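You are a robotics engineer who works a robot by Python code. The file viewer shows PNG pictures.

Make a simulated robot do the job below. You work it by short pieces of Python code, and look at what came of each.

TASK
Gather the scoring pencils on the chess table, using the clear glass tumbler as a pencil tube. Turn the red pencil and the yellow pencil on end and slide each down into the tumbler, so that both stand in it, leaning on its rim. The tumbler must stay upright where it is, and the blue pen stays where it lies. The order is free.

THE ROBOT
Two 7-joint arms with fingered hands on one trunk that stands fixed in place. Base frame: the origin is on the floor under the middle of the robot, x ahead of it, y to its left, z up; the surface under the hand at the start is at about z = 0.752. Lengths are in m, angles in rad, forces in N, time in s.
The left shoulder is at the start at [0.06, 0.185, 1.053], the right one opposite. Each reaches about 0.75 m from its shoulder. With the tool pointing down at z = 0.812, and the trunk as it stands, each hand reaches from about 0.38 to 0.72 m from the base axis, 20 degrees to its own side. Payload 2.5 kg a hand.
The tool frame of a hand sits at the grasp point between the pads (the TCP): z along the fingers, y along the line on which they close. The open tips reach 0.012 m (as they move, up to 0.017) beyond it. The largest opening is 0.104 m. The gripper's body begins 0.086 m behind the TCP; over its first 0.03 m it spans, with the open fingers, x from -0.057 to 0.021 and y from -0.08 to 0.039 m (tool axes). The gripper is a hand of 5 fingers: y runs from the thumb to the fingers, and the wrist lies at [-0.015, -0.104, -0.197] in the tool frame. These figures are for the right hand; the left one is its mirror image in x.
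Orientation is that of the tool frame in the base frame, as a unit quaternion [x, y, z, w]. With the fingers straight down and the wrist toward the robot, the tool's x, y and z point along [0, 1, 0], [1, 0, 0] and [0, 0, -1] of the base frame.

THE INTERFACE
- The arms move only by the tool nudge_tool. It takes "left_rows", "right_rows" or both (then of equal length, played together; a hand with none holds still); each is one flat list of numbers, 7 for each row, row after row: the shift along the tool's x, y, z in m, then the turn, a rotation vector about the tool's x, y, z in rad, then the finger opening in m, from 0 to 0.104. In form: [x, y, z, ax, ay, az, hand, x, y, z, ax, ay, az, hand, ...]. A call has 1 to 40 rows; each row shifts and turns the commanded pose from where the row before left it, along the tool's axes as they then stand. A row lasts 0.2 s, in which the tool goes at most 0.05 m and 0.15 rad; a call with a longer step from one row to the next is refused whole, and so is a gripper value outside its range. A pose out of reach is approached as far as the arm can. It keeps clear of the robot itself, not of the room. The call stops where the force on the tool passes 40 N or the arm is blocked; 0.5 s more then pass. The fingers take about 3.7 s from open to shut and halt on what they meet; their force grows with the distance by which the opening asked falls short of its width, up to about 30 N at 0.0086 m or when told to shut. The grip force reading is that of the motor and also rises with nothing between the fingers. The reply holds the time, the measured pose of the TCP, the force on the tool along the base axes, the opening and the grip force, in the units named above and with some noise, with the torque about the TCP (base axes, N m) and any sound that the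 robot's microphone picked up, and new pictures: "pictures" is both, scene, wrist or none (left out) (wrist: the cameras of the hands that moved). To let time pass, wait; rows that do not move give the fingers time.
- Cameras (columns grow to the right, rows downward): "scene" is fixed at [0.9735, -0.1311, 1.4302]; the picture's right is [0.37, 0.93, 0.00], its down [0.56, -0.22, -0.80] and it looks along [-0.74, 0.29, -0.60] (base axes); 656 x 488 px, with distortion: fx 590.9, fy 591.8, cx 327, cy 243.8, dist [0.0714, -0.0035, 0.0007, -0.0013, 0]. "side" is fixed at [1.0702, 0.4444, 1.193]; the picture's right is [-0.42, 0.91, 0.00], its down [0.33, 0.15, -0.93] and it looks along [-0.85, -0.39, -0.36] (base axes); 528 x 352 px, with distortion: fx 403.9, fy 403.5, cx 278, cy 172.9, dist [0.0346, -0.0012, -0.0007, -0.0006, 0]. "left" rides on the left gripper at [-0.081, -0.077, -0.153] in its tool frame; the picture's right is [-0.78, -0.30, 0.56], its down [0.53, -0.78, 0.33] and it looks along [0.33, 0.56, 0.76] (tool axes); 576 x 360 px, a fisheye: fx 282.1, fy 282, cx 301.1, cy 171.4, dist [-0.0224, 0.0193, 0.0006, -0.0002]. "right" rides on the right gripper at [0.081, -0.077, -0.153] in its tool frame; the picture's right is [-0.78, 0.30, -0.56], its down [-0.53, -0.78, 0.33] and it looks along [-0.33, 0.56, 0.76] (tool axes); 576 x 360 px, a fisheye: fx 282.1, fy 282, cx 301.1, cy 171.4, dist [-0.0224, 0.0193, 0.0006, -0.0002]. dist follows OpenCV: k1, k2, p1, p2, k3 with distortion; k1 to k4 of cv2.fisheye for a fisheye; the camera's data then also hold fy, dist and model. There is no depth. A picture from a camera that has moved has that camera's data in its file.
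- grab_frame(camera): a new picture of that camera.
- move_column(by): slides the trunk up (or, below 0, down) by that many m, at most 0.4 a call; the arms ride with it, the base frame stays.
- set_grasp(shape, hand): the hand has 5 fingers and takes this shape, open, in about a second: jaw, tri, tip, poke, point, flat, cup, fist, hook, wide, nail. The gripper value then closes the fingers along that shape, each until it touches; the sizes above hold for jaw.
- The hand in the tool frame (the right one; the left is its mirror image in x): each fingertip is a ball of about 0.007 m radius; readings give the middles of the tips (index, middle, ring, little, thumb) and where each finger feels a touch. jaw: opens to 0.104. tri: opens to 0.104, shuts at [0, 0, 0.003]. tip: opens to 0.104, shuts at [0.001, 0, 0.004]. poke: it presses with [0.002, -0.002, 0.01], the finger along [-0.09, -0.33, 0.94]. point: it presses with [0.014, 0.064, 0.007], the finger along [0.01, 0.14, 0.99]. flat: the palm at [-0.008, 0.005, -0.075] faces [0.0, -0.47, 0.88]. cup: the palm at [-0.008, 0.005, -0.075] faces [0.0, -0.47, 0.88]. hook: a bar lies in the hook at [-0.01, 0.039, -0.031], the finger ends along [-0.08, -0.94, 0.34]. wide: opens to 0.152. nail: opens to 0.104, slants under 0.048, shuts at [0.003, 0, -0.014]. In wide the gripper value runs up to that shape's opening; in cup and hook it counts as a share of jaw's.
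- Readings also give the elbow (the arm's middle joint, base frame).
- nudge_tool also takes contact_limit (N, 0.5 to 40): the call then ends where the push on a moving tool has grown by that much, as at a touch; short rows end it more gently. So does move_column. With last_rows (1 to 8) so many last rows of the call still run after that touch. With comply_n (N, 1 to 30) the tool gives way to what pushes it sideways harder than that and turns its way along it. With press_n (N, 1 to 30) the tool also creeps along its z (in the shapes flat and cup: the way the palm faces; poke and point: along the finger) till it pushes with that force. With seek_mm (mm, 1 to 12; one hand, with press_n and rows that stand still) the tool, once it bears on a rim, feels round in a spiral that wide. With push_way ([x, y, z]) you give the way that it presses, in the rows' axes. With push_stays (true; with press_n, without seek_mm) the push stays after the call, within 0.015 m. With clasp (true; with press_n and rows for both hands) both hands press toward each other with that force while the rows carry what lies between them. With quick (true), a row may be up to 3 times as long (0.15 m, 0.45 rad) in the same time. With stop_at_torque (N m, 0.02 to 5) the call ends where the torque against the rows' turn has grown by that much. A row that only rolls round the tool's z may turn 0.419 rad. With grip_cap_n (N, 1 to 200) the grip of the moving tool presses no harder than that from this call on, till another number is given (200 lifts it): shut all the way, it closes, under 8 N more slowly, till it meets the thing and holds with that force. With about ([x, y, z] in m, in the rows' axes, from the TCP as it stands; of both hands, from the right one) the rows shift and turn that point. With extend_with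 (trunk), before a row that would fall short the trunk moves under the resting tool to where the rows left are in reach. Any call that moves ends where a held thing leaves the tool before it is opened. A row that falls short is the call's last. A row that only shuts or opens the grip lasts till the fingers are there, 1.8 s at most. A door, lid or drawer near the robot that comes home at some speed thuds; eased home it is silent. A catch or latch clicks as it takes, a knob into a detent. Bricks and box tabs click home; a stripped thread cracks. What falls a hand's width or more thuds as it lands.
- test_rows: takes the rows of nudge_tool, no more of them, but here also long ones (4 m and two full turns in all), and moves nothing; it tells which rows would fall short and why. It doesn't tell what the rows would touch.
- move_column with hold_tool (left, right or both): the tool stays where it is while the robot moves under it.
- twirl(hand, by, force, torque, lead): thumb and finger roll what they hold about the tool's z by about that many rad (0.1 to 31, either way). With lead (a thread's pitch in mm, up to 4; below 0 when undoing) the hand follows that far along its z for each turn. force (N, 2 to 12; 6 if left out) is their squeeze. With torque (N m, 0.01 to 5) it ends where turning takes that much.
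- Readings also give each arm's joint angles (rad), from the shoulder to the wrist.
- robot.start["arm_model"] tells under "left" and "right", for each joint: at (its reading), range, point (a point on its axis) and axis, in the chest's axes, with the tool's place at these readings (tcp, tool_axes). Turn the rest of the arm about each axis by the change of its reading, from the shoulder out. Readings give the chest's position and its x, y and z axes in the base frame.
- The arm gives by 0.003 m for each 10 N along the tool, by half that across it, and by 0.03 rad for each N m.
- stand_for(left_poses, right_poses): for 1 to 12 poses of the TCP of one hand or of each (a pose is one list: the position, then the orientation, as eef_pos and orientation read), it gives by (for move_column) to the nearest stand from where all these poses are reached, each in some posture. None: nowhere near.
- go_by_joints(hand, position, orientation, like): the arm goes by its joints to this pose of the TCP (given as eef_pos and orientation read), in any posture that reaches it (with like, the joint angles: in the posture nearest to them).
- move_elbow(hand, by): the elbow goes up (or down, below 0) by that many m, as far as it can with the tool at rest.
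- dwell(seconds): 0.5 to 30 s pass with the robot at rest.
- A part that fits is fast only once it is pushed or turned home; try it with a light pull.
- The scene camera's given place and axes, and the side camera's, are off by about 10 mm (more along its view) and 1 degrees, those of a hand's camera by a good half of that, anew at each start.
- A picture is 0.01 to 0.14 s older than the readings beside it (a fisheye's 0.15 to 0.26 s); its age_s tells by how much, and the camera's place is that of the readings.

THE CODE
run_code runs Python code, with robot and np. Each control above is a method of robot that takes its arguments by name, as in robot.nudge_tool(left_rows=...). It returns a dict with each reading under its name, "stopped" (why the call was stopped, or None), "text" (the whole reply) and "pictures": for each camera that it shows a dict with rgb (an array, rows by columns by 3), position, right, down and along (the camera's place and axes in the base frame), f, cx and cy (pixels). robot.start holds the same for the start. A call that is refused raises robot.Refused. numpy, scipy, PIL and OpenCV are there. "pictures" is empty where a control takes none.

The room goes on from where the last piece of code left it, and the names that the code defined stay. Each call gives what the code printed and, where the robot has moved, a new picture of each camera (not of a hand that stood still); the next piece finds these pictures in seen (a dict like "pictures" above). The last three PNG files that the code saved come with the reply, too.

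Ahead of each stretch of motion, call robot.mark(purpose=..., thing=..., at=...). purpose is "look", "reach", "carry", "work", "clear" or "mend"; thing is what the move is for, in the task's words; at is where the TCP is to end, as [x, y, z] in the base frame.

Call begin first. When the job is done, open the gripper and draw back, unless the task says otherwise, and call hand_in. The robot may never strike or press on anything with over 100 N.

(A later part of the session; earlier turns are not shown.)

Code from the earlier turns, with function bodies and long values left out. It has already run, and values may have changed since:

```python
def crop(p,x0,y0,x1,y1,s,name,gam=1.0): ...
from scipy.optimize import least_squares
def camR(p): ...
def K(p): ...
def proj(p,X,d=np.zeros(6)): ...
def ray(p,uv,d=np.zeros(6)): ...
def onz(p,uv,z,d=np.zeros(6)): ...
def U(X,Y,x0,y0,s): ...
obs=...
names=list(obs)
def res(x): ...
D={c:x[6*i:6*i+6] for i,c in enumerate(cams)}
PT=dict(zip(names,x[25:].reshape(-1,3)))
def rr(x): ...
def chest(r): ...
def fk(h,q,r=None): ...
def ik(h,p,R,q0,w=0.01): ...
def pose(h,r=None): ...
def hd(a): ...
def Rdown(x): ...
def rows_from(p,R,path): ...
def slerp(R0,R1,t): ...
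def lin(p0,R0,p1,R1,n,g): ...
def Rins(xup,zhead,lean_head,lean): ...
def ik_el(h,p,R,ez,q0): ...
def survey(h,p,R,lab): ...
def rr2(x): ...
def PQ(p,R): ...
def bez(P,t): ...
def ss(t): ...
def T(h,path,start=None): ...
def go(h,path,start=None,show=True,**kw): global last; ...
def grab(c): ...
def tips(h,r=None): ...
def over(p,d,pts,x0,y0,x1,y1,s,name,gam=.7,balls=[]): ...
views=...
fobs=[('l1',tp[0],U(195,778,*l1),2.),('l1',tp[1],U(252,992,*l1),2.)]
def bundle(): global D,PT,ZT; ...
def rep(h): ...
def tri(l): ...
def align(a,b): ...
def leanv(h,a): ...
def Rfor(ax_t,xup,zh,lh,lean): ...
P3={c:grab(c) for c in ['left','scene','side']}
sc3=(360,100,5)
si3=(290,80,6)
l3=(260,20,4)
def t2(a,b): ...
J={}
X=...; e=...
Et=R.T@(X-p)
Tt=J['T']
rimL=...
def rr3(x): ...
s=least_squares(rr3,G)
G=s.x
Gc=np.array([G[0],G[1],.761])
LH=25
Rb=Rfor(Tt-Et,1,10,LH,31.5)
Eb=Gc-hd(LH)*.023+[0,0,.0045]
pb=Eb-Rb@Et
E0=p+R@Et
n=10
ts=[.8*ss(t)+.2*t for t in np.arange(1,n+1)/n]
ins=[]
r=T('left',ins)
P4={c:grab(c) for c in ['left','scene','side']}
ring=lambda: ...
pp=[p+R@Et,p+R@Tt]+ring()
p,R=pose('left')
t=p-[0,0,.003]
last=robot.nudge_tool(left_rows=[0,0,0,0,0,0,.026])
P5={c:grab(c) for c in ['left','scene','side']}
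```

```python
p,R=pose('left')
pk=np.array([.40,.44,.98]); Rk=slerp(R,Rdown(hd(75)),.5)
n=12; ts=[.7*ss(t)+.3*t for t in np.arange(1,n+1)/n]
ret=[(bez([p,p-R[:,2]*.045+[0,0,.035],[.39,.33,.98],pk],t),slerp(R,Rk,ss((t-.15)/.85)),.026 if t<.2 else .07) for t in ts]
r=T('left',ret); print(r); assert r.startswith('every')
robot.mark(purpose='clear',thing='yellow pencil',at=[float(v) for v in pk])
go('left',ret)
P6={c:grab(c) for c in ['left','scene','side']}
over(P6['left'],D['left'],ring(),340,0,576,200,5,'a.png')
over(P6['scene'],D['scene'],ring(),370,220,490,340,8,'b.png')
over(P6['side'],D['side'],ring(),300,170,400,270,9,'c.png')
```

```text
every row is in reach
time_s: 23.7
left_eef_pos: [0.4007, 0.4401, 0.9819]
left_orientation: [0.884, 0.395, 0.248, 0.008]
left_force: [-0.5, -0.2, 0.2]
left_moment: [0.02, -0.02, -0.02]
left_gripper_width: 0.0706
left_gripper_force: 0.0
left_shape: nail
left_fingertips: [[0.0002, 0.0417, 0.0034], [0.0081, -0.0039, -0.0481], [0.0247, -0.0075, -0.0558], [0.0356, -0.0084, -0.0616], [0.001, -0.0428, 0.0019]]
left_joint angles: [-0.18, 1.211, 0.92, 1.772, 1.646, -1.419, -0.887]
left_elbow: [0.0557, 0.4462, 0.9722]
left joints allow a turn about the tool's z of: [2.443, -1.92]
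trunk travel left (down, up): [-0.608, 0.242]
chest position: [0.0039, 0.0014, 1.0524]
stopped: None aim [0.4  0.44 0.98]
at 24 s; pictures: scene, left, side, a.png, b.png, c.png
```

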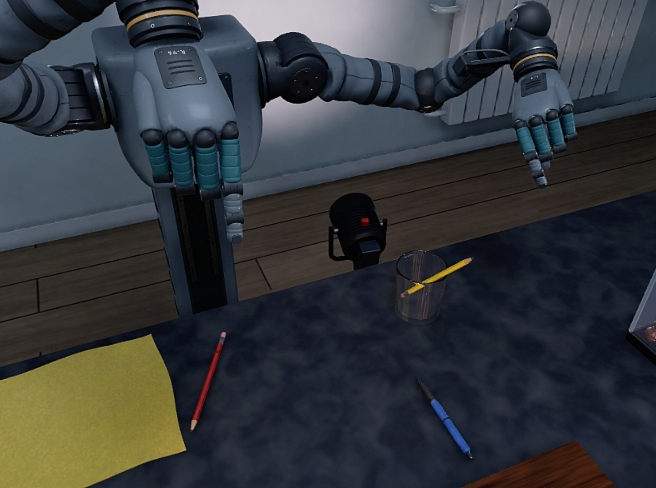

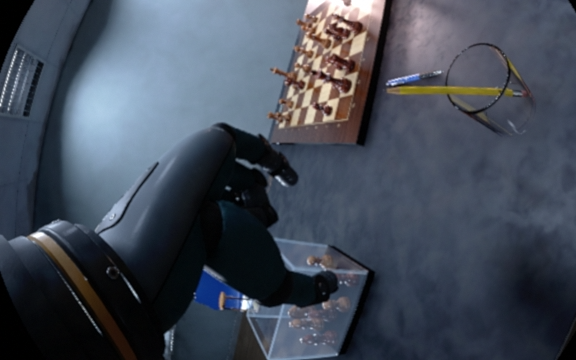

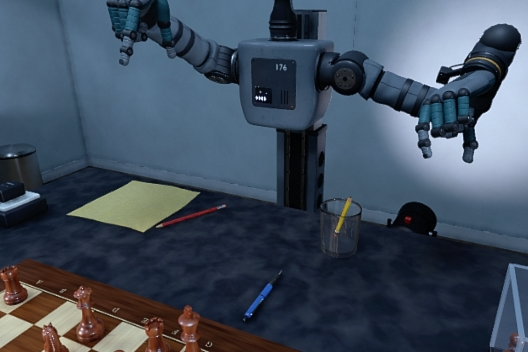

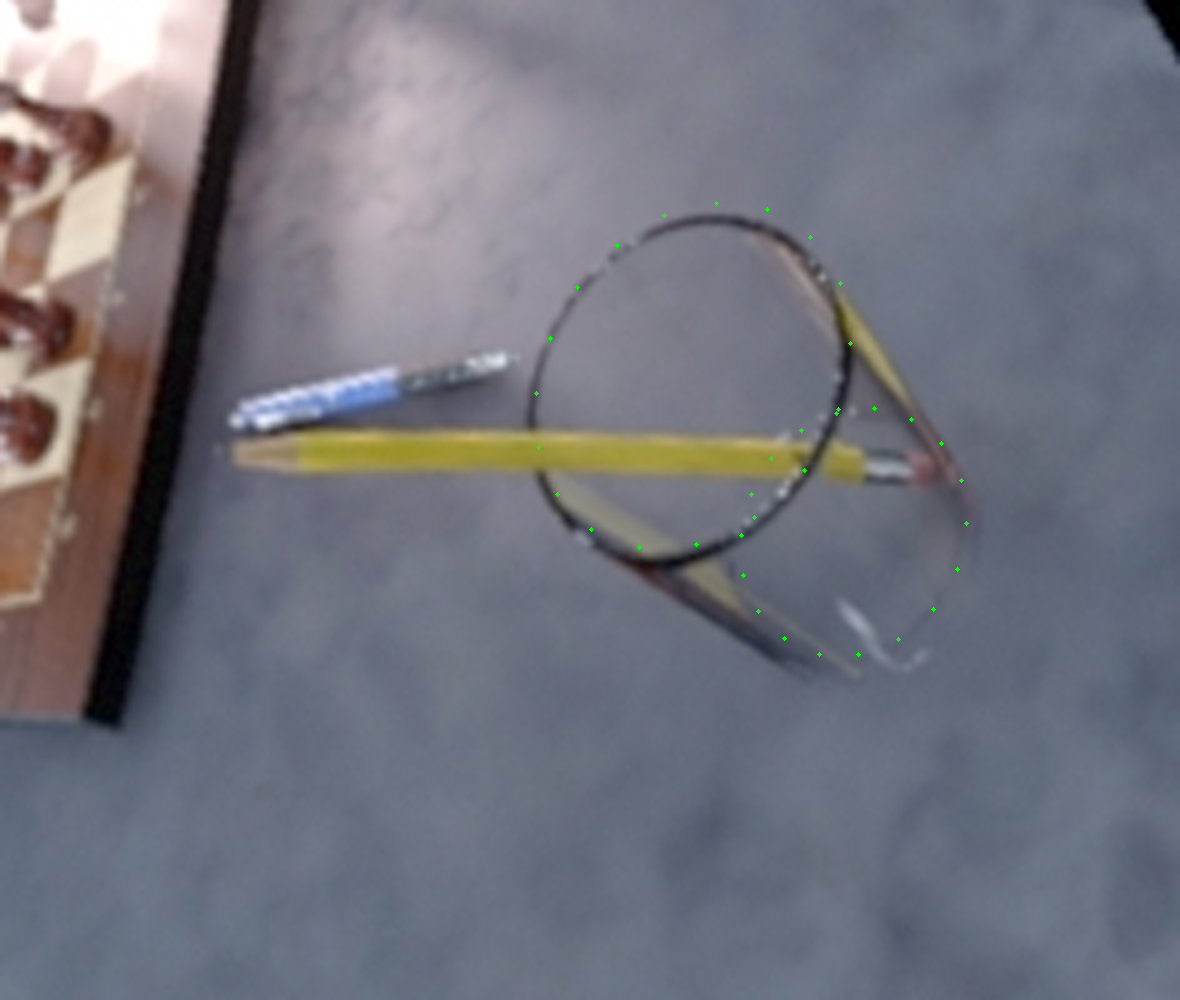

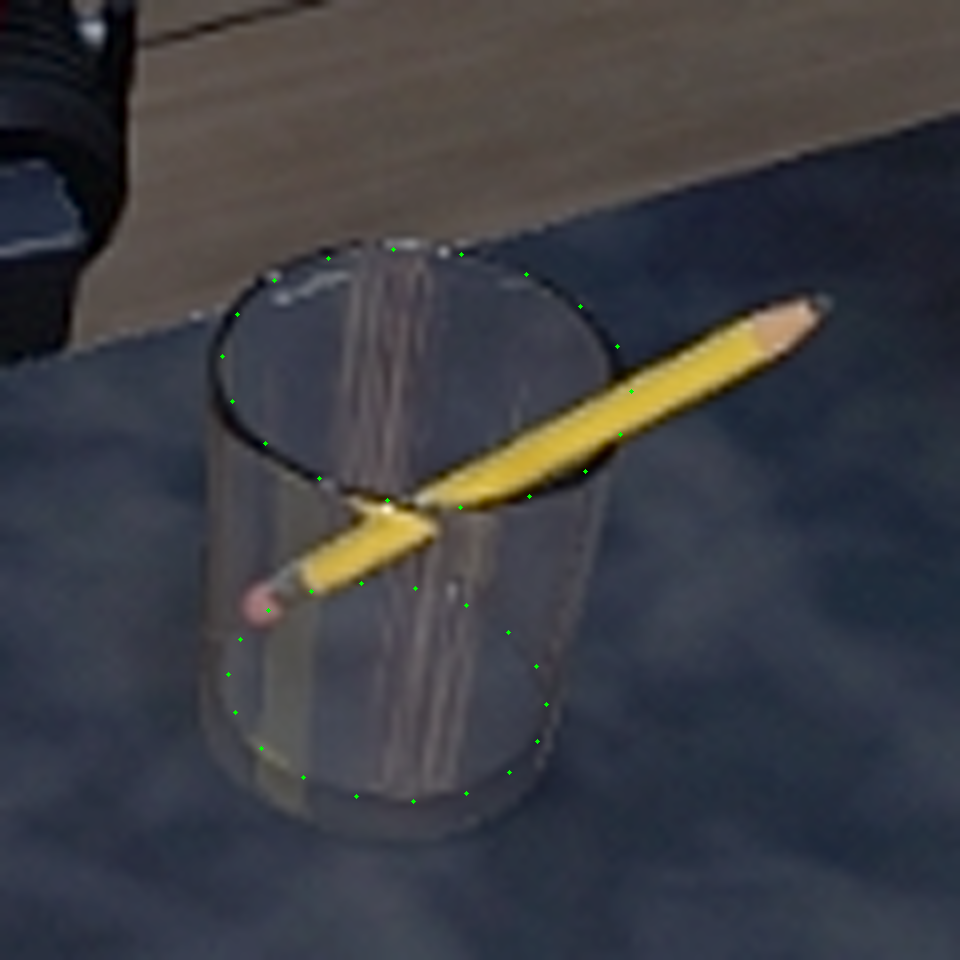

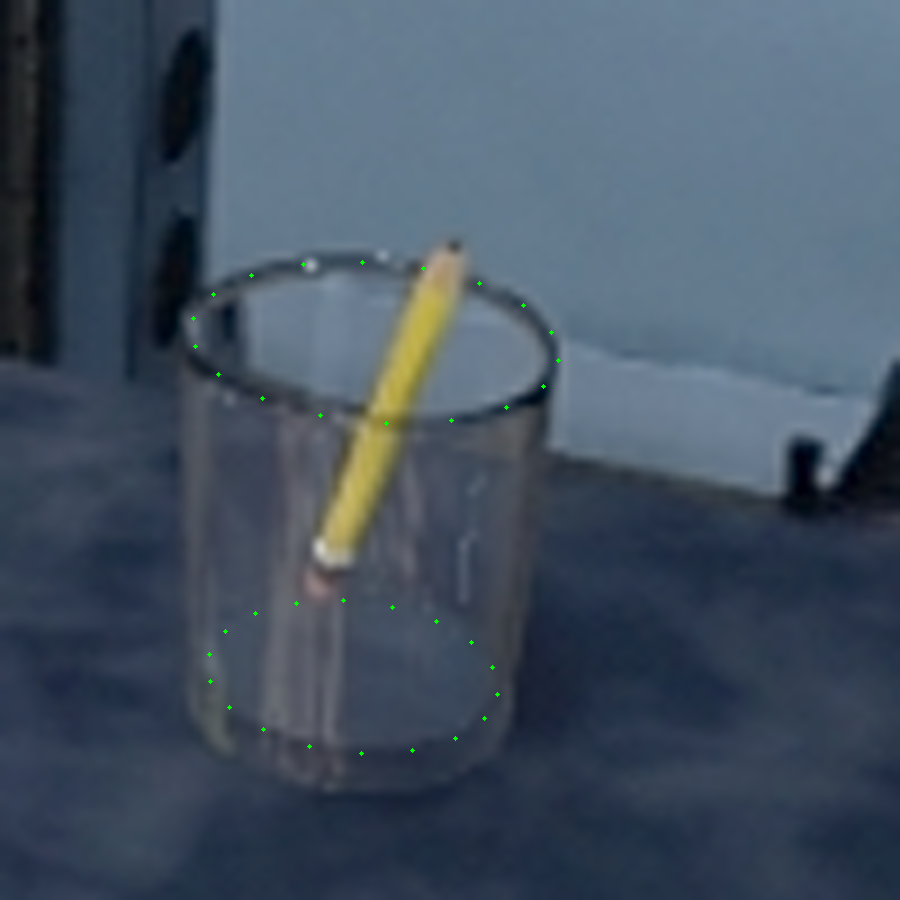

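```python
YT,e=tri([(P6['left'],U(215,452,340,0,5),D['left'],1),(P6['scene'],U(831,299,370,220,8),D['scene'],1),(P6['side'],U(456,240,300,170,9),D['side'],1)]); print(YT.round(4),e)
YE,e=tri([(P6['left'],U(937,469,340,0,5),D['left'],1),(P6['scene'],U(255,609,370,220,8),D['scene'],1),(P6['side'],U(318,590,300,170,9),D['side'],1)]); print(YE.round(4),e)
d=YT-YE; print(np.linalg.norm(d),np.degrees(np.arctan2(d[1],d[0])),np.degrees(np.arccos(d[2]/np.linalg.norm(d))),(YE-Gc).round(4))
G[:2]=[.378,.270]; Gc=np.array([.378,.270,.762])
HS=[((-.047,.012,-.075),.011),((-.045,.012,-.045),.010),((-.045,.019,-.045),.010),((-.040,-.012,-.05),.009),((-.040,-.005,-.044),.009),((-.030,.018,-.036),.011),((-.030,.025,-.036),.011),((-.026,-.008,-.044),.009),((-.011,.026,-.031),.011),((-.011,.033,-.031),.011),((.005,.041,-.037),.011),((.005,.05,-.039),.011),((.003,.024,-.016),.01),((.003,.036,-.017),.01),((.003,.02,-.014),.008),((-.002,-.033,-.021),.011),((-.002,-.045,-.021),.011),((-.004,-.046,-.055),.013),((-.045,0,-.087),.013),((-.044,-.013,-.098),.014),((-.042,-.026,-.11),.016),((-.04,-.04,-.12),.018),((-.015,-.055,-.135),.042),((-.015,-.104,-.197),.045)]
HP=np.array([h[0] for h in HS]); HR=np.array([h[1] for h in HS])
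RIM=np.array([np.r_[G[:2],G[2]]+hd(a)*G[3] for a in range(0,360,4)])
def seg(a,b,n=90): return a+(b-a)*np.linspace(0,1,n)[:,None]
from scipy.spatial.distance import cdist
def clear(p,R,Lo,Hi):
    W=HP@R.T+p; pen=seg(p+R@Lo,p+R@Hi); Y=seg(YE,YT)
    return dict(h_rim=(cdist(W,RIM).min(1)-HR).min()-.001,h_yel=(cdist(W,Y).min(1)-HR).min()-.004,p_yel=cdist(pen,Y).min()-.008,p_rim=cdist(pen,RIM).min()-.005,tip_r=np.linalg.norm((pen[0]-Gc)[:2]))
fmt=lambda d:{k:round(float(v),4) for k,v in d.items()}
for sR in [.138,.143]:
  Lo=np.array([.003-sR,0,-.003]); Hi=np.array([.003+.178-sR,0,-.013])
  for zh,lh,lean,al,off in [(115,115,28,-.02,.016),(120,120,28,-.02,.016),(120,125,28,-.02,.018),(110,110,28,-.02,.016),(115,100,28,-.02,.016),(115,115,24,-.02,.018),(130,130,28,-.02,.016)]:
    Rr=Rfor(Hi-Lo,1,zh,lh,lean); tip=Gc+hd(lh)*al+hd(lh+90)*off+[0,0,.001]; pr=tip-Rr@Lo
    print(sR,zh,lh,lean,fmt(clear(pr,Rr,Lo,Hi)))
```

```text
[0.4495 0.3049 0.9041] [0.0014, 0.0008, 0.0012]
[0.3521 0.2559 0.7648] [0.0026, 0.0018, 0.0012]
0.17688693435922787 26.71728505052518 38.074341317557185 [-0.026  -0.0147  0.0038]
0.138 115 115 28 {'h_rim': 0.0161, 'h_yel': 0.0201, 'p_yel': -0.0015, 'p_rim': 0.0049, 'tip_r': 0.0256}
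0.138 120 120 28 {'h_rim': 0.0161, 'h_yel': 0.0206, 'p_yel': -0.0007, 'p_rim': 0.0049, 'tip_r': 0.0256}
0.138 120 125 28 {'h_rim': 0.0143, 'h_yel': 0.0246, 'p_yel': 0.0012, 'p_rim': 0.0039, 'tip_r': 0.0269}
0.138 110 110 28 {'h_rim': 0.0161, 'h_yel': 0.0195, 'p_yel': -0.0023, 'p_rim': 0.0049, 'tip_r': 0.0256}
0.138 115 100 28 {'h_rim': 0.0174, 'h_yel': 0.0116, 'p_yel': -0.004, 'p_rim': 0.0049, 'tip_r': 0.0256}
0.138 115 115 24 {'h_rim': 0.0152, 'h_yel': 0.0221, 'p_yel': 0.0012, 'p_rim': 0.0091, 'tip_r': 0.0269}
0.138 130 130 28 {'h_rim': 0.0161, 'h_yel': 0.0194, 'p_yel': 0.0008, 'p_rim': 0.0049, 'tip_r': 0.0256}
0.143 115 115 28 {'h_rim': 0.0204, 'h_yel': 0.0231, 'p_yel': -0.0015, 'p_rim': 0.0049, 'tip_r': 0.0256}
0.143 120 120 28 {'h_rim': 0.0204, 'h_yel': 0.023, 'p_yel': -0.0007, 'p_rim': 0.0049, 'tip_r': 0.0256}
0.143 120 125 28 {'h_rim': 0.0184, 'h_yel': 0.0271, 'p_yel': 0.0012, 'p_rim': 0.0039, 'tip_r': 0.0269}
0.143 110 110 28 {'h_rim': 0.0204, 'h_yel': 0.0224, 'p_yel': -0.0023, 'p_rim': 0.0049, 'tip_r': 0.0256}
0.143 115 100 28 {'h_rim': 0.0198, 'h_yel': 0.0145, 'p_yel': -0.004, 'p_rim': 0.0049, 'tip_r': 0.0256}
0.143 115 115 24 {'h_rim': 0.0197, 'h_yel': 0.0248, 'p_yel': 0.0012, 'p_rim': 0.0091, 'tip_r': 0.0269}
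0.143 130 130 28 {'h_rim': 0.0204, 'h_yel': 0.022, 'p_yel': 0.0008, 'p_rim': 0.0049, 'tip_r': 0.0256}
at 24 s; pictures: none, as the robot has not moved
```

```python
Y=seg(YE,YT,200)
for a in [250,260,270,280,290,300]:
    o=[]
    for b in [130,140,150,160,170,180]:
        A=Gc+hd(a)*.031; B=np.r_[G[:2],G[2]]+hd(b)*.033; d=B-A
        o.append(f"b{b}: {1000*(cdist(seg(A,B,200),Y).min()-.008):.1f} lh{np.degrees(np.arctan2(d[1],d[0])):.0f} ln{np.degrees(np.arccos(d[2]/np.linalg.norm(d))):.0f}")
    print(a,' | '.join(o))
sR=.136; uR=PT['Rt']-PT['Re']; uR[2]=0; uR/=np.linalg.norm(uR); RgR=Rdown(-uR)
pgR=PT['Rt']-uR*sR-RgR@[.0035,-.0008,0]; pgR[2]=.7455; hovR=pgR+[0,0,.04]
Lo=np.array([.003-sR,0,-.003]); Hi=np.array([.003+.178-sR,0,-.013])
def place(a,b,zh,Lo,Hi,ra=.027,rb=.029,dz=.002):
    A=Gc+hd(a)*ra+[0,0,dz]; B=np.r_[G[:2],G[2]]+hd(b)*rb; d=B-A
    lh=np.degrees(np.arctan2(d[1],d[0])); ln=np.degrees(np.arccos(d[2]/np.linalg.norm(d)))
    Rr=Rfor(Hi-Lo,1,zh,lh,ln); return A-Rr@Lo,Rr,A,lh,ln
p0,R0=pose('right')
appR=[(bez([p0,p0+[-.06,0,-.1],hovR+[.01,0,.1],hovR],t),slerp(R0,RgR,ss(t/.95)),.02) for t in np.arange(1,11)/10]
for zh in [105,110,115,120,125,130]:
    pb,Rb,A,lh,ln=place(272,160,zh,Lo,Hi)
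    Ra=Rfor(Hi-Lo,1,zh,lh,18); Ea=Gc+hd(lh+90)*.014+hd(lh)*.005+[0,0,.11]; pa=Ea-Ra@Lo
    l=pgR+[0,0,.035]; E=l+RgR@Lo; c=[]
    for t in np.arange(1,17)/16:
        Rr=slerp(RgR,Ra,t); Ee=bez([E,E+[0,.02,.1],Ea+[.01,-.1,.04],Ea],t); c.append((Ee-Rr@Lo,Rr,0))
    print(zh,round(lh),round(ln),fmt(clear(pb,Rb,Lo,Hi)),T('right',appR+[(pgR,RgR,.02),(l,RgR,0)]+c+lin(pa,Ra,pb,Rb,5,0)+lin(pb,Rb,pb-Rb[:,2]*.05+[0,0,.03],Rb,2,.03)))
```

```text
250 b130: -1.9 lh101 ln34 | b140: -0.5 lh106 ln33 | b150: 0.9 lh112 ln31 | b160: 2.3 lh117 ln29 | b170: 3.8 lh122 ln27 | b180: 5.2 lh128 ln24
260 b130: -2.2 lh106 ln35 | b140: -0.6 lh111 ln34 | b150: 1.0 lh116 ln33 | b160: 2.7 lh122 ln31 | b170: 4.4 lh127 ln29 | b180: 6.1 lh132 ln27
270 b130: -2.9 lh111 ln36 | b140: -1.2 lh116 ln35 | b150: 0.6 lh121 ln34 | b160: 2.5 lh126 ln33 | b170: 4.4 lh132 ln31 | b180: 6.3 lh137 ln29
280 b130: -4.0 lh115 ln37 | b140: -2.2 lh121 ln36 | b150: -0.2 lh126 ln35 | b160: 1.8 lh131 ln34 | b170: 3.9 lh136 ln33 | b180: 5.9 lh142 ln31
290 b130: -5.4 lh120 ln38 | b140: -3.5 lh125 ln37 | b150: -1.4 lh131 ln36 | b160: 0.7 lh136 ln35 | b170: 2.9 lh141 ln34 | b180: 5.1 lh146 ln33
300 b130: -7.1 lh125 ln38 | b140: -5.1 lh130 ln38 | b150: -3.0 lh135 ln37 | b160: -0.7 lh141 ln36 | b170: 1.6 lh146 ln35 | b180: 3.9 lh151 ln34
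105 127 30 {'h_rim': 0.0085, 'h_yel': 0.0302, 'p_yel': 0.0009, 'p_rim': 0.004, 'tip_r': 0.027} right hand would fall short: row 32, 33 (row 32: joint 5 at its end (1 is at the shoulder); short by 0.02 m and 0.035 rad; another posture of the arm reaches the last pose; with extend_with the robot looks for a place from which the rows are in reach)
110 127 30 {'h_rim': 0.0102, 'h_yel': 0.0277, 'p_yel': 0.0009, 'p_rim': 0.004, 'tip_r': 0.027} every row is in reach
115 127 30 {'h_rim': 0.0117, 'h_yel': 0.0254, 'p_yel': 0.0009, 'p_rim': 0.004, 'tip_r': 0.027} every row is in reach
120 127 30 {'h_rim': 0.013, 'h_yel': 0.0233, 'p_yel': 0.0009, 'p_rim': 0.004, 'tip_r': 0.027} every row is in reach
125 127 30 {'h_rim': 0.0145, 'h_yel': 0.0203, 'p_yel': 0.0009, 'p_rim': 0.004, 'tip_r': 0.027} every row is in reach
130 127 30 {'h_rim': 0.0162, 'h_yel': 0.0171, 'p_yel': 0.0009, 'p_rim': 0.004, 'tip_r': 0.027} every row is in reach
at 24 s; pictures: scene, side
```

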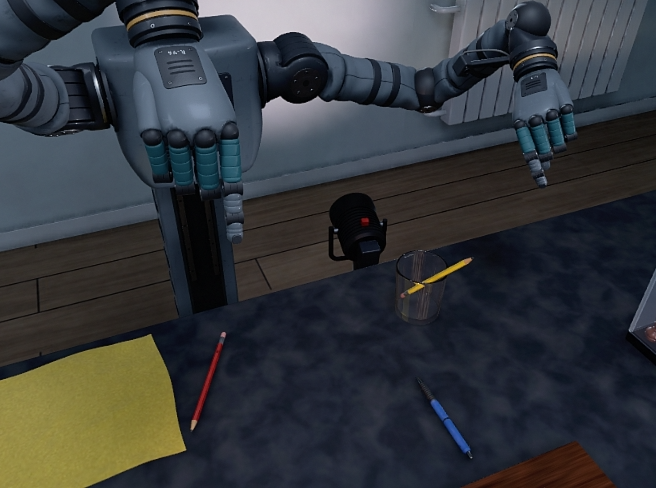

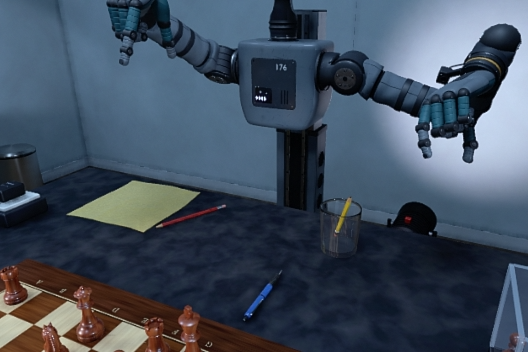

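```python
sR=.138
pgR=PT['Rt']-uR*sR-RgR@[.0035,-.0008,0]; pgR[2]=.7455; hovR=pgR+[0,0,.035]
p0,R0=pose('right')
n=16; ts=[.6*ss(t)+.4*t for t in np.arange(1,n+1)/n]
appR=[(bez([p0,p0+[-.06,0,-.1],hovR+[.01,0,.1],hovR],t),slerp(R0,RgR,.5*t+.5*ss(t)),.02) for t in ts]
r=T('right',appR+[(pgR,RgR,.02)]); print(r); assert r.startswith('every')
robot.mark(purpose='reach',thing='red pencil',at=[float(v) for v in pgR])
go('right',appR)
P7={c:grab(c) for c in ['right','scene','side']}
pts=[PT[n] for n in names if n[0]!='Y']; tp=tips('right')[[0,4]]
over(P7['right'],D['right'],pts,200,150,400,320,6,'a.png',balls=tp)
over(P7['scene'],D['scene'],pts,150,260,280,450,6,'b.png',balls=tp)
over(P7['side'],D['side'],pts,140,140,260,240,9,'c.png',balls=tp)
```

```text
every row is in reach
time_s: 27.9
right_eef_pos: [0.35, -0.0552, 0.7789]
right_orientation: [0.24, 0.971, 0.001, -0.001]
right_force: [-0.9, 0.3, -0.2]
right_moment: [-0.03, 0.03, 0.01]
right_gripper_width: 0.0193
right_gripper_force: 0.0
right_shape: nail
right_fingertips: [[0.0027, 0.0175, -0.013], [-0.0088, -0.0038, -0.0469], [-0.0243, -0.0071, -0.0566], [-0.0363, -0.0079, -0.0606], [0.003, -0.0186, -0.0155]]
right_joint angles: [1.292, 0.958, -1.58, 2.241, -2.014, 0.855, -2.862]
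right_elbow: [0.2254, -0.3935, 1.0031]
right joints allow a turn about the tool's z of: [5.934, 0.0]
trunk travel left (down, up): [-0.608, 0.242]
chest position: [0.0031, 0.0002, 1.0524]
stopped: None aim [ 0.3497 -0.0552  0.7805]
at 28 s; pictures: scene, right, side, a.png, b.png, c.png
```

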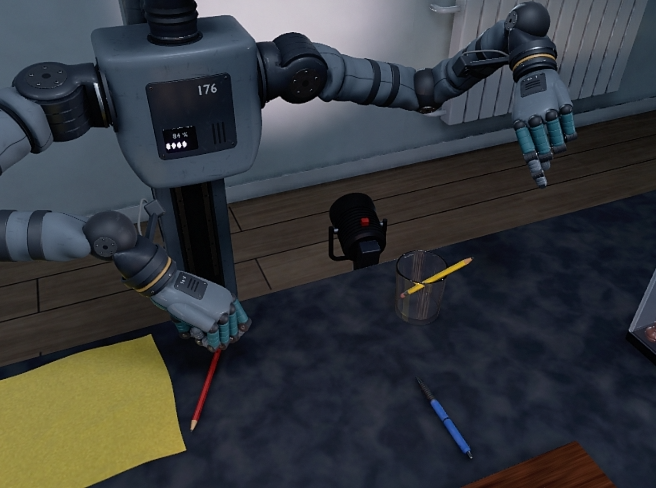

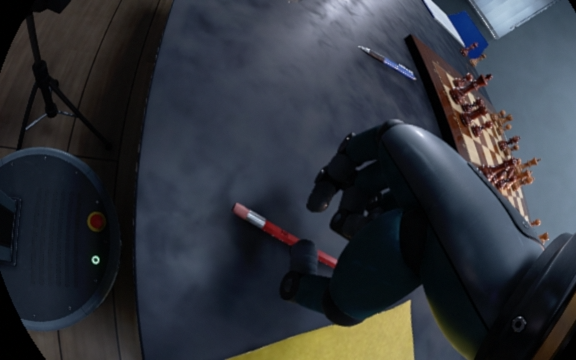

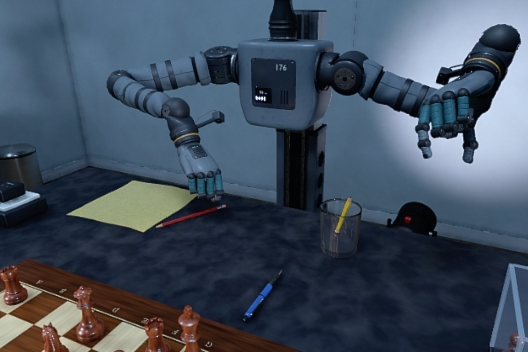

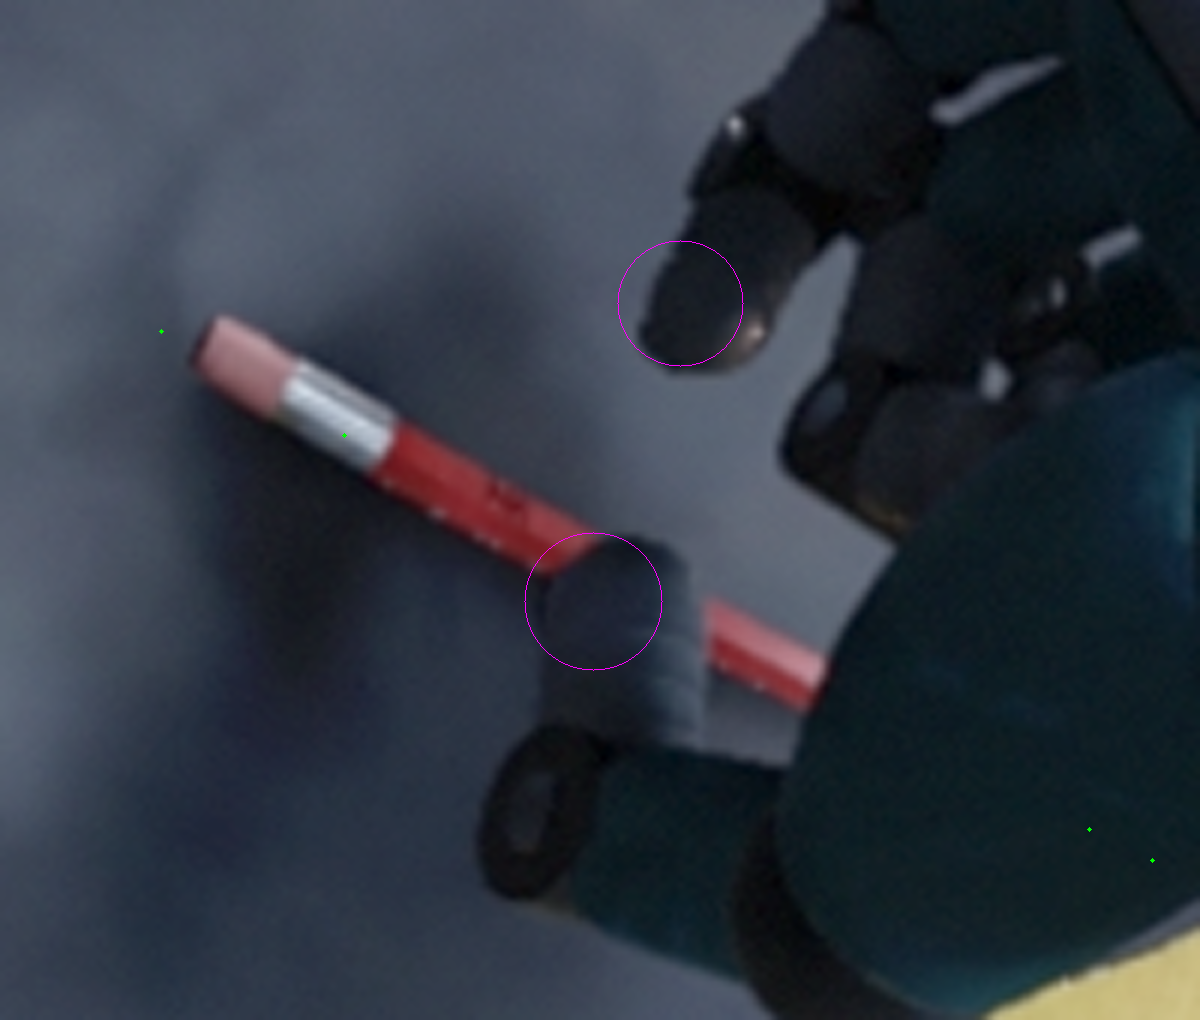

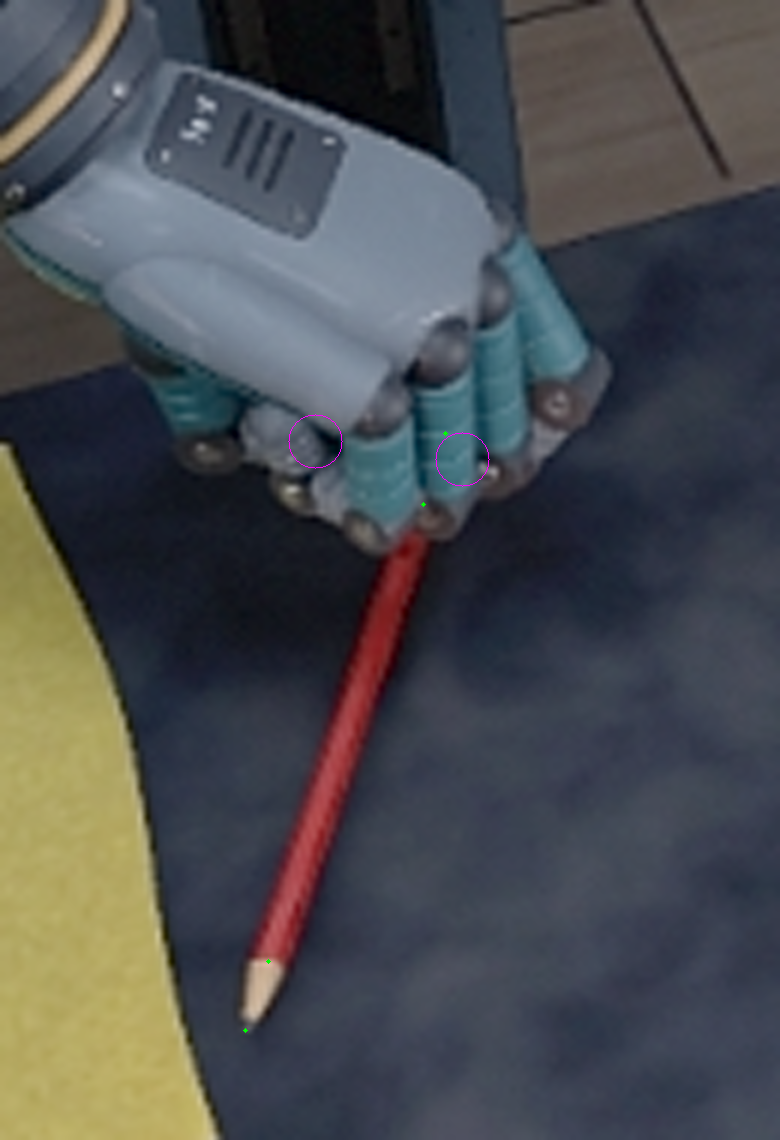

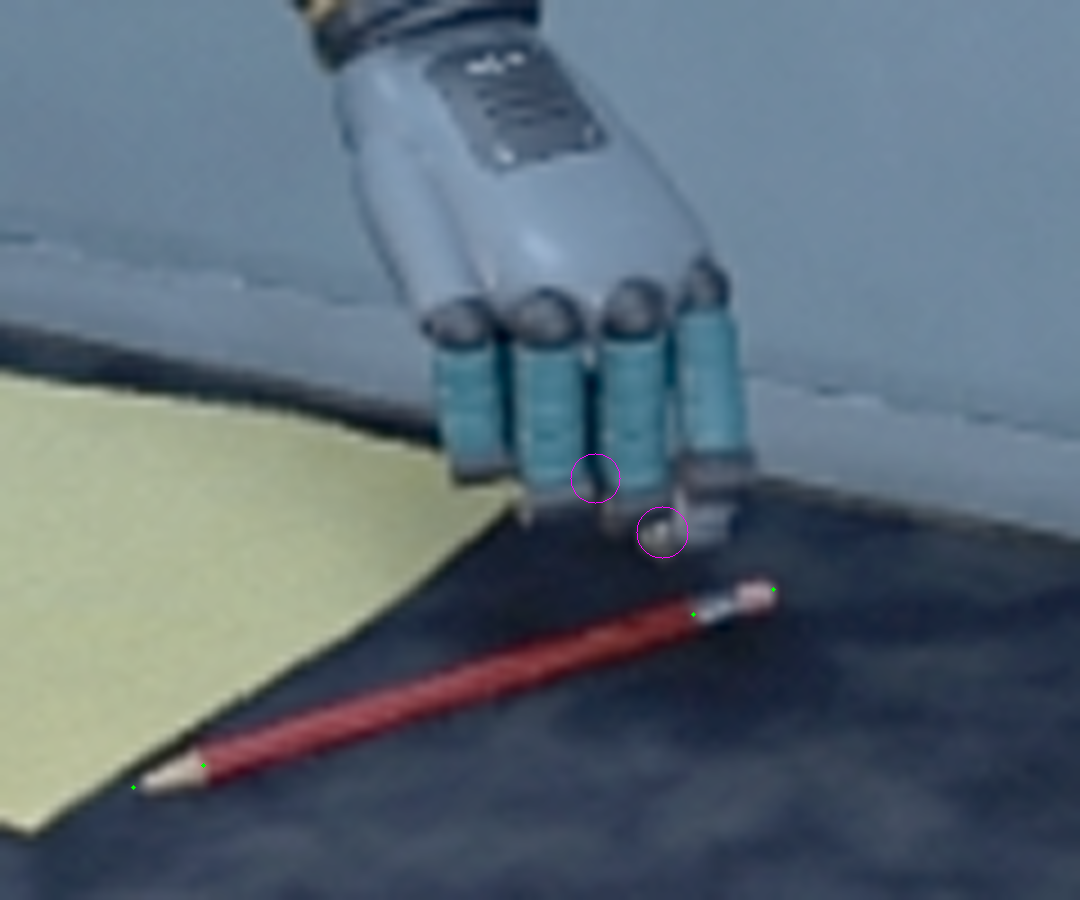

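```python
r7=(200,150,6)
views['r1']=('right',P7['right'])
obs['Re']['r1']=U(205,338,*r7); obs['Rf']['r1']=U(385,446,*r7)
fobs+=[('r1',tp[0],U(706,313,*r7),1.5),('r1',tp[1],U(622,606,*r7),1.5)]
Dold={k:v.copy() for k,v in D.items()}
bundle()
p,R=pose('right')
for n in ['Re','Rf','Rw','Rt']: print(n,(R.T@(PT[n]-p)).round(4))
# direct: same picture, with the fingertip pixel offset taken out
off=np.mean([U(706,313,*r7)-proj(P7['right'],tp[0],D['right'])[0],U(622,606,*r7)-proj(P7['right'],tp[1],D['right'])[0]],0); print(off)
for q in [(205,338),(385,446),(555,543),(770,657)]: print((R.T@(onz(P7['right'],U(*q,*r7)-off,.756,D['right'])-p)).round(4))
```

```text
cost 27.320823882753803 zt 0.7521735754272869
scene [ 0.001   0.0051  0.003  -0.0083  0.0067  0.0052]
side [ 0.0069  0.001   0.0008 -0.0052  0.001  -0.0026]
left [-0.0019 -0.002  -0.0046 -0.0056 -0.0022 -0.0034]
right [-0.0023 -0.0023  0.0048  0.0041  0.0133  0.0009]
Yf [0.4913 0.2918 0.7563]
Yw [0.5879 0.388  0.7563]
Ye [0.4748 0.2754 0.7562]
Yt [0.5998 0.4006 0.7558]
Pb [0.5493 0.1996 0.7579]
Pe [0.641  0.1996 0.7572]
Pt [0.4995 0.199  0.7566]
Rf [ 0.3346 -0.0465  0.7563]
Rw [ 0.4548 -0.1101  0.7562]
Re [ 0.3125 -0.0348  0.7563]
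Rt [ 0.4702 -0.1182  0.7559]
Bc [0.6749 0.3264 0.7717]
[[-0.      0.0004 -0.0002 -0.0005  0.      0.0005]
 [ 0.0004 -0.0001  0.0004  0.0002  0.0012 -0.    ]
 [-0.0001 -0.0005 -0.0001  0.0001 -0.0002 -0.0008]
 [-0.0005 -0.     -0.0001  0.0001 -0.0004  0.0001]]
Re [0.0426 0.0005 0.0227]
Rf [0.0176 0.0005 0.0227]
Rw [-0.1183  0.0002  0.0224]
Rt [-0.1358  0.0002  0.0226]
[ 1.08034395 -0.21411956]
[0.0425 0.0004 0.023 ]
[0.0174 0.0003 0.0229]
[-0.0079  0.0002  0.0229]
[-0.0439  0.0004  0.0228]
at 28 s; pictures: none, as the robot has not moved
```

```python
p,R=pose('right')
t=p+R@[0,.0008,0]; t[2]=.7497
go('right',[(p+(t-p)*k,R,.02) for k in (.3,.75,1)],show=False); print(last['right_eef_pos'],last['right_force'],last['stopped'])
assert last['stopped'] is None
last=robot.nudge_tool(right_rows=[0,0,.002,0,0,0,.02]+[0,0,0,0,0,0,.02]*4,press_n=3); rep('right')
if last['right_force'][2]>1.5 and last['right_eef_pos'][2]<.7485:
    last=robot.nudge_tool(right_rows=[0,0,0,0,0,0,0]*3,press_n=3,grip_cap_n=5,pictures='wrist'); rep('right')
over(grab('right'),D['right'],[],200,150,400,320,6,'a.png',balls=tips('right')[[0,4]],gam=.5)
```

```text
[0.35, -0.053, 0.7512] [0.4, -0.8, 0.4] None
time_s: 30.1
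right_eef_pos: [0.351, -0.0537, 0.7441]
right_orientation: [0.24, 0.971, 0.002, -0.001]
right_force: [-0.3, 0.4, 3.9]
right_mean force: [-0.2, 0.19, 1.62]
right_moment: [0.04, -0.03, -0.04]
right_gripper_width: 0.0195
right_gripper_force: 0.0
right_shape: nail
right_fingertips: [[0.0027, 0.0164, -0.0141], [-0.0088, -0.0038, -0.0469], [-0.0243, -0.0071, -0.0566], [-0.0363, -0.0079, -0.0606], [0.003, -0.0186, -0.0155]]
right_touch: [[0.0063, 0.0141, -0.0071], -, -, -, [0.0033, -0.018, -0.0073]]
right_joint angles: [1.201, 0.935, -1.616, 2.185, -2.121, 0.787, -2.864]
right_elbow: [0.2237, -0.3922, 0.9884]
right joints allow a turn about the tool's z of: [1.396, 0.0]
stopped: None
time_s: 32.0
right_eef_pos: [0.3503, -0.0522, 0.7452]
right_orientation: [0.24, 0.971, 0.002, -0.001]
right_force: [1.2, 1.1, 3.4]
right_mean force: [0.75, 0.79, 3.21]
right_moment: [0.03, 0.02, -0.02]
right_gripper_width: 0.003
right_gripper_force: 4.5
right_shape: nail
right_fingertips: [[0.0036, 0.0068, -0.0141], [-0.0087, -0.0047, -0.0552], [-0.024, -0.0062, -0.0611], [-0.0363, -0.008, -0.0683], [0.0037, -0.0114, -0.0156]]
right_touch: [[0.0044, 0.0066, -0.0087], -, -, -, [0.0029, -0.0051, -0.0119]]
right_joint angles: [1.201, 0.937, -1.616, 2.185, -2.119, 0.787, -2.864]
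right_elbow: [0.2237, -0.3922, 0.9884]
right joints allow a turn about the tool's z of: [1.396, 0.0]
stopped: None
at 32 s; pictures: scene, right, side, a.png
```

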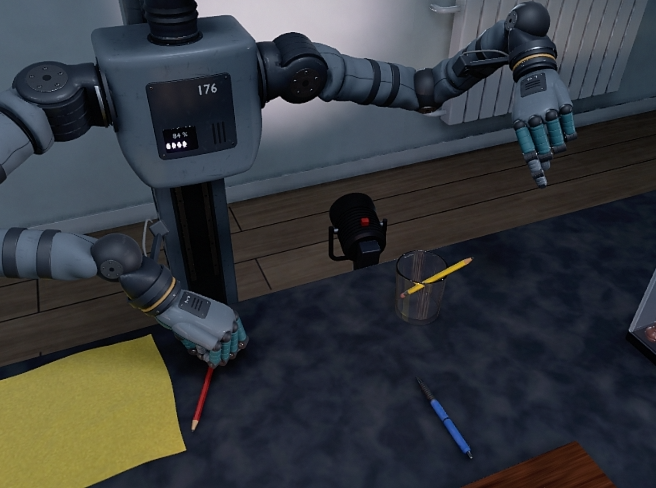

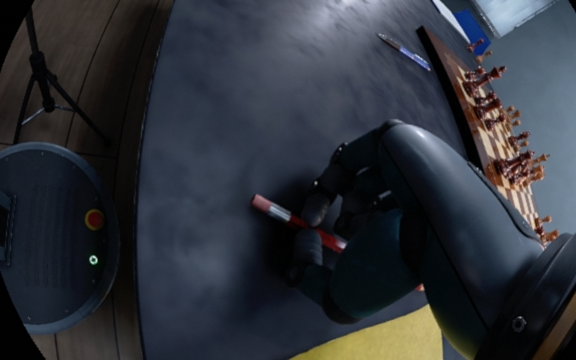

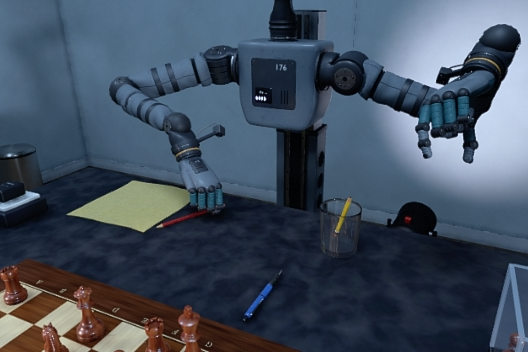

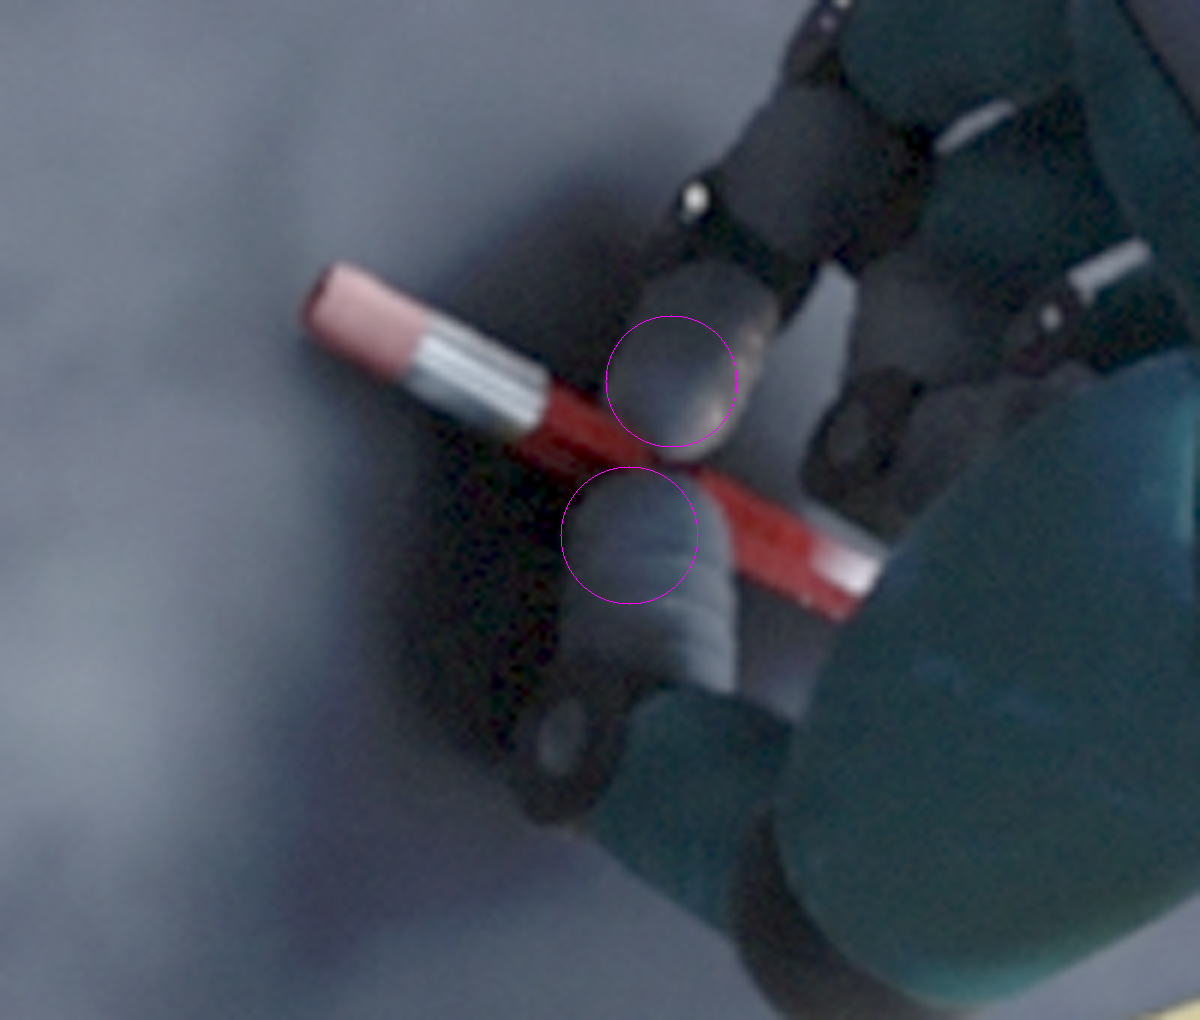

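```python
robot.mark(purpose='carry',thing='red pencil',at=[0.325,0.293,0.88])
last=robot.nudge_tool(right_rows=[0,0,-.008,0,0,0,0]*5,pictures='wrist'); rep('right')
P8={c:grab(c) for c in ['right','scene','side']}
lift=pose('right')[0][2]-.7452
pp=[PT[n]+[0,0,lift] for n in ['Re','Rf','Rw','Rt']]
over(P8['right'],D['right'],pp,220,150,460,340,5,'a.png',gam=.5)
over(P8['scene'],D['scene'],pp,150,260,280,450,6,'b.png')
over(P8['side'],D['side'],pp,140,140,260,240,9,'c.png')
```

```text
time_s: 33.4
right_eef_pos: [0.3509, -0.0544, 0.7841]
right_orientation: [0.24, 0.971, 0.001, 0.0]
right_force: [0.6, -0.4, -0.1]
right_moment: [0.03, -0.01, -0.02]
right_gripper_width: 0.0016
right_gripper_force: 5.0
right_shape: nail
right_fingertips: [[0.0038, 0.0069, -0.0127], [-0.0085, -0.0035, -0.0572], [-0.0247, -0.0046, -0.0636], [-0.0373, -0.0055, -0.0694], [0.0014, -0.0102, -0.0154]]
right_touch: [[0.0024, 0.001, -0.0102], -, -, -, [0.0024, -0.0047, -0.0105]]
right_joint angles: [1.293, 0.958, -1.564, 2.244, -2.0, 0.867, -2.866]
right_elbow: [0.2236, -0.3934, 1.0037]
right joints allow a turn about the tool's z of: [5.934, 0.0]
stopped: None
at 33 s; pictures: scene, right, side, a.png, b.png, c.png
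```

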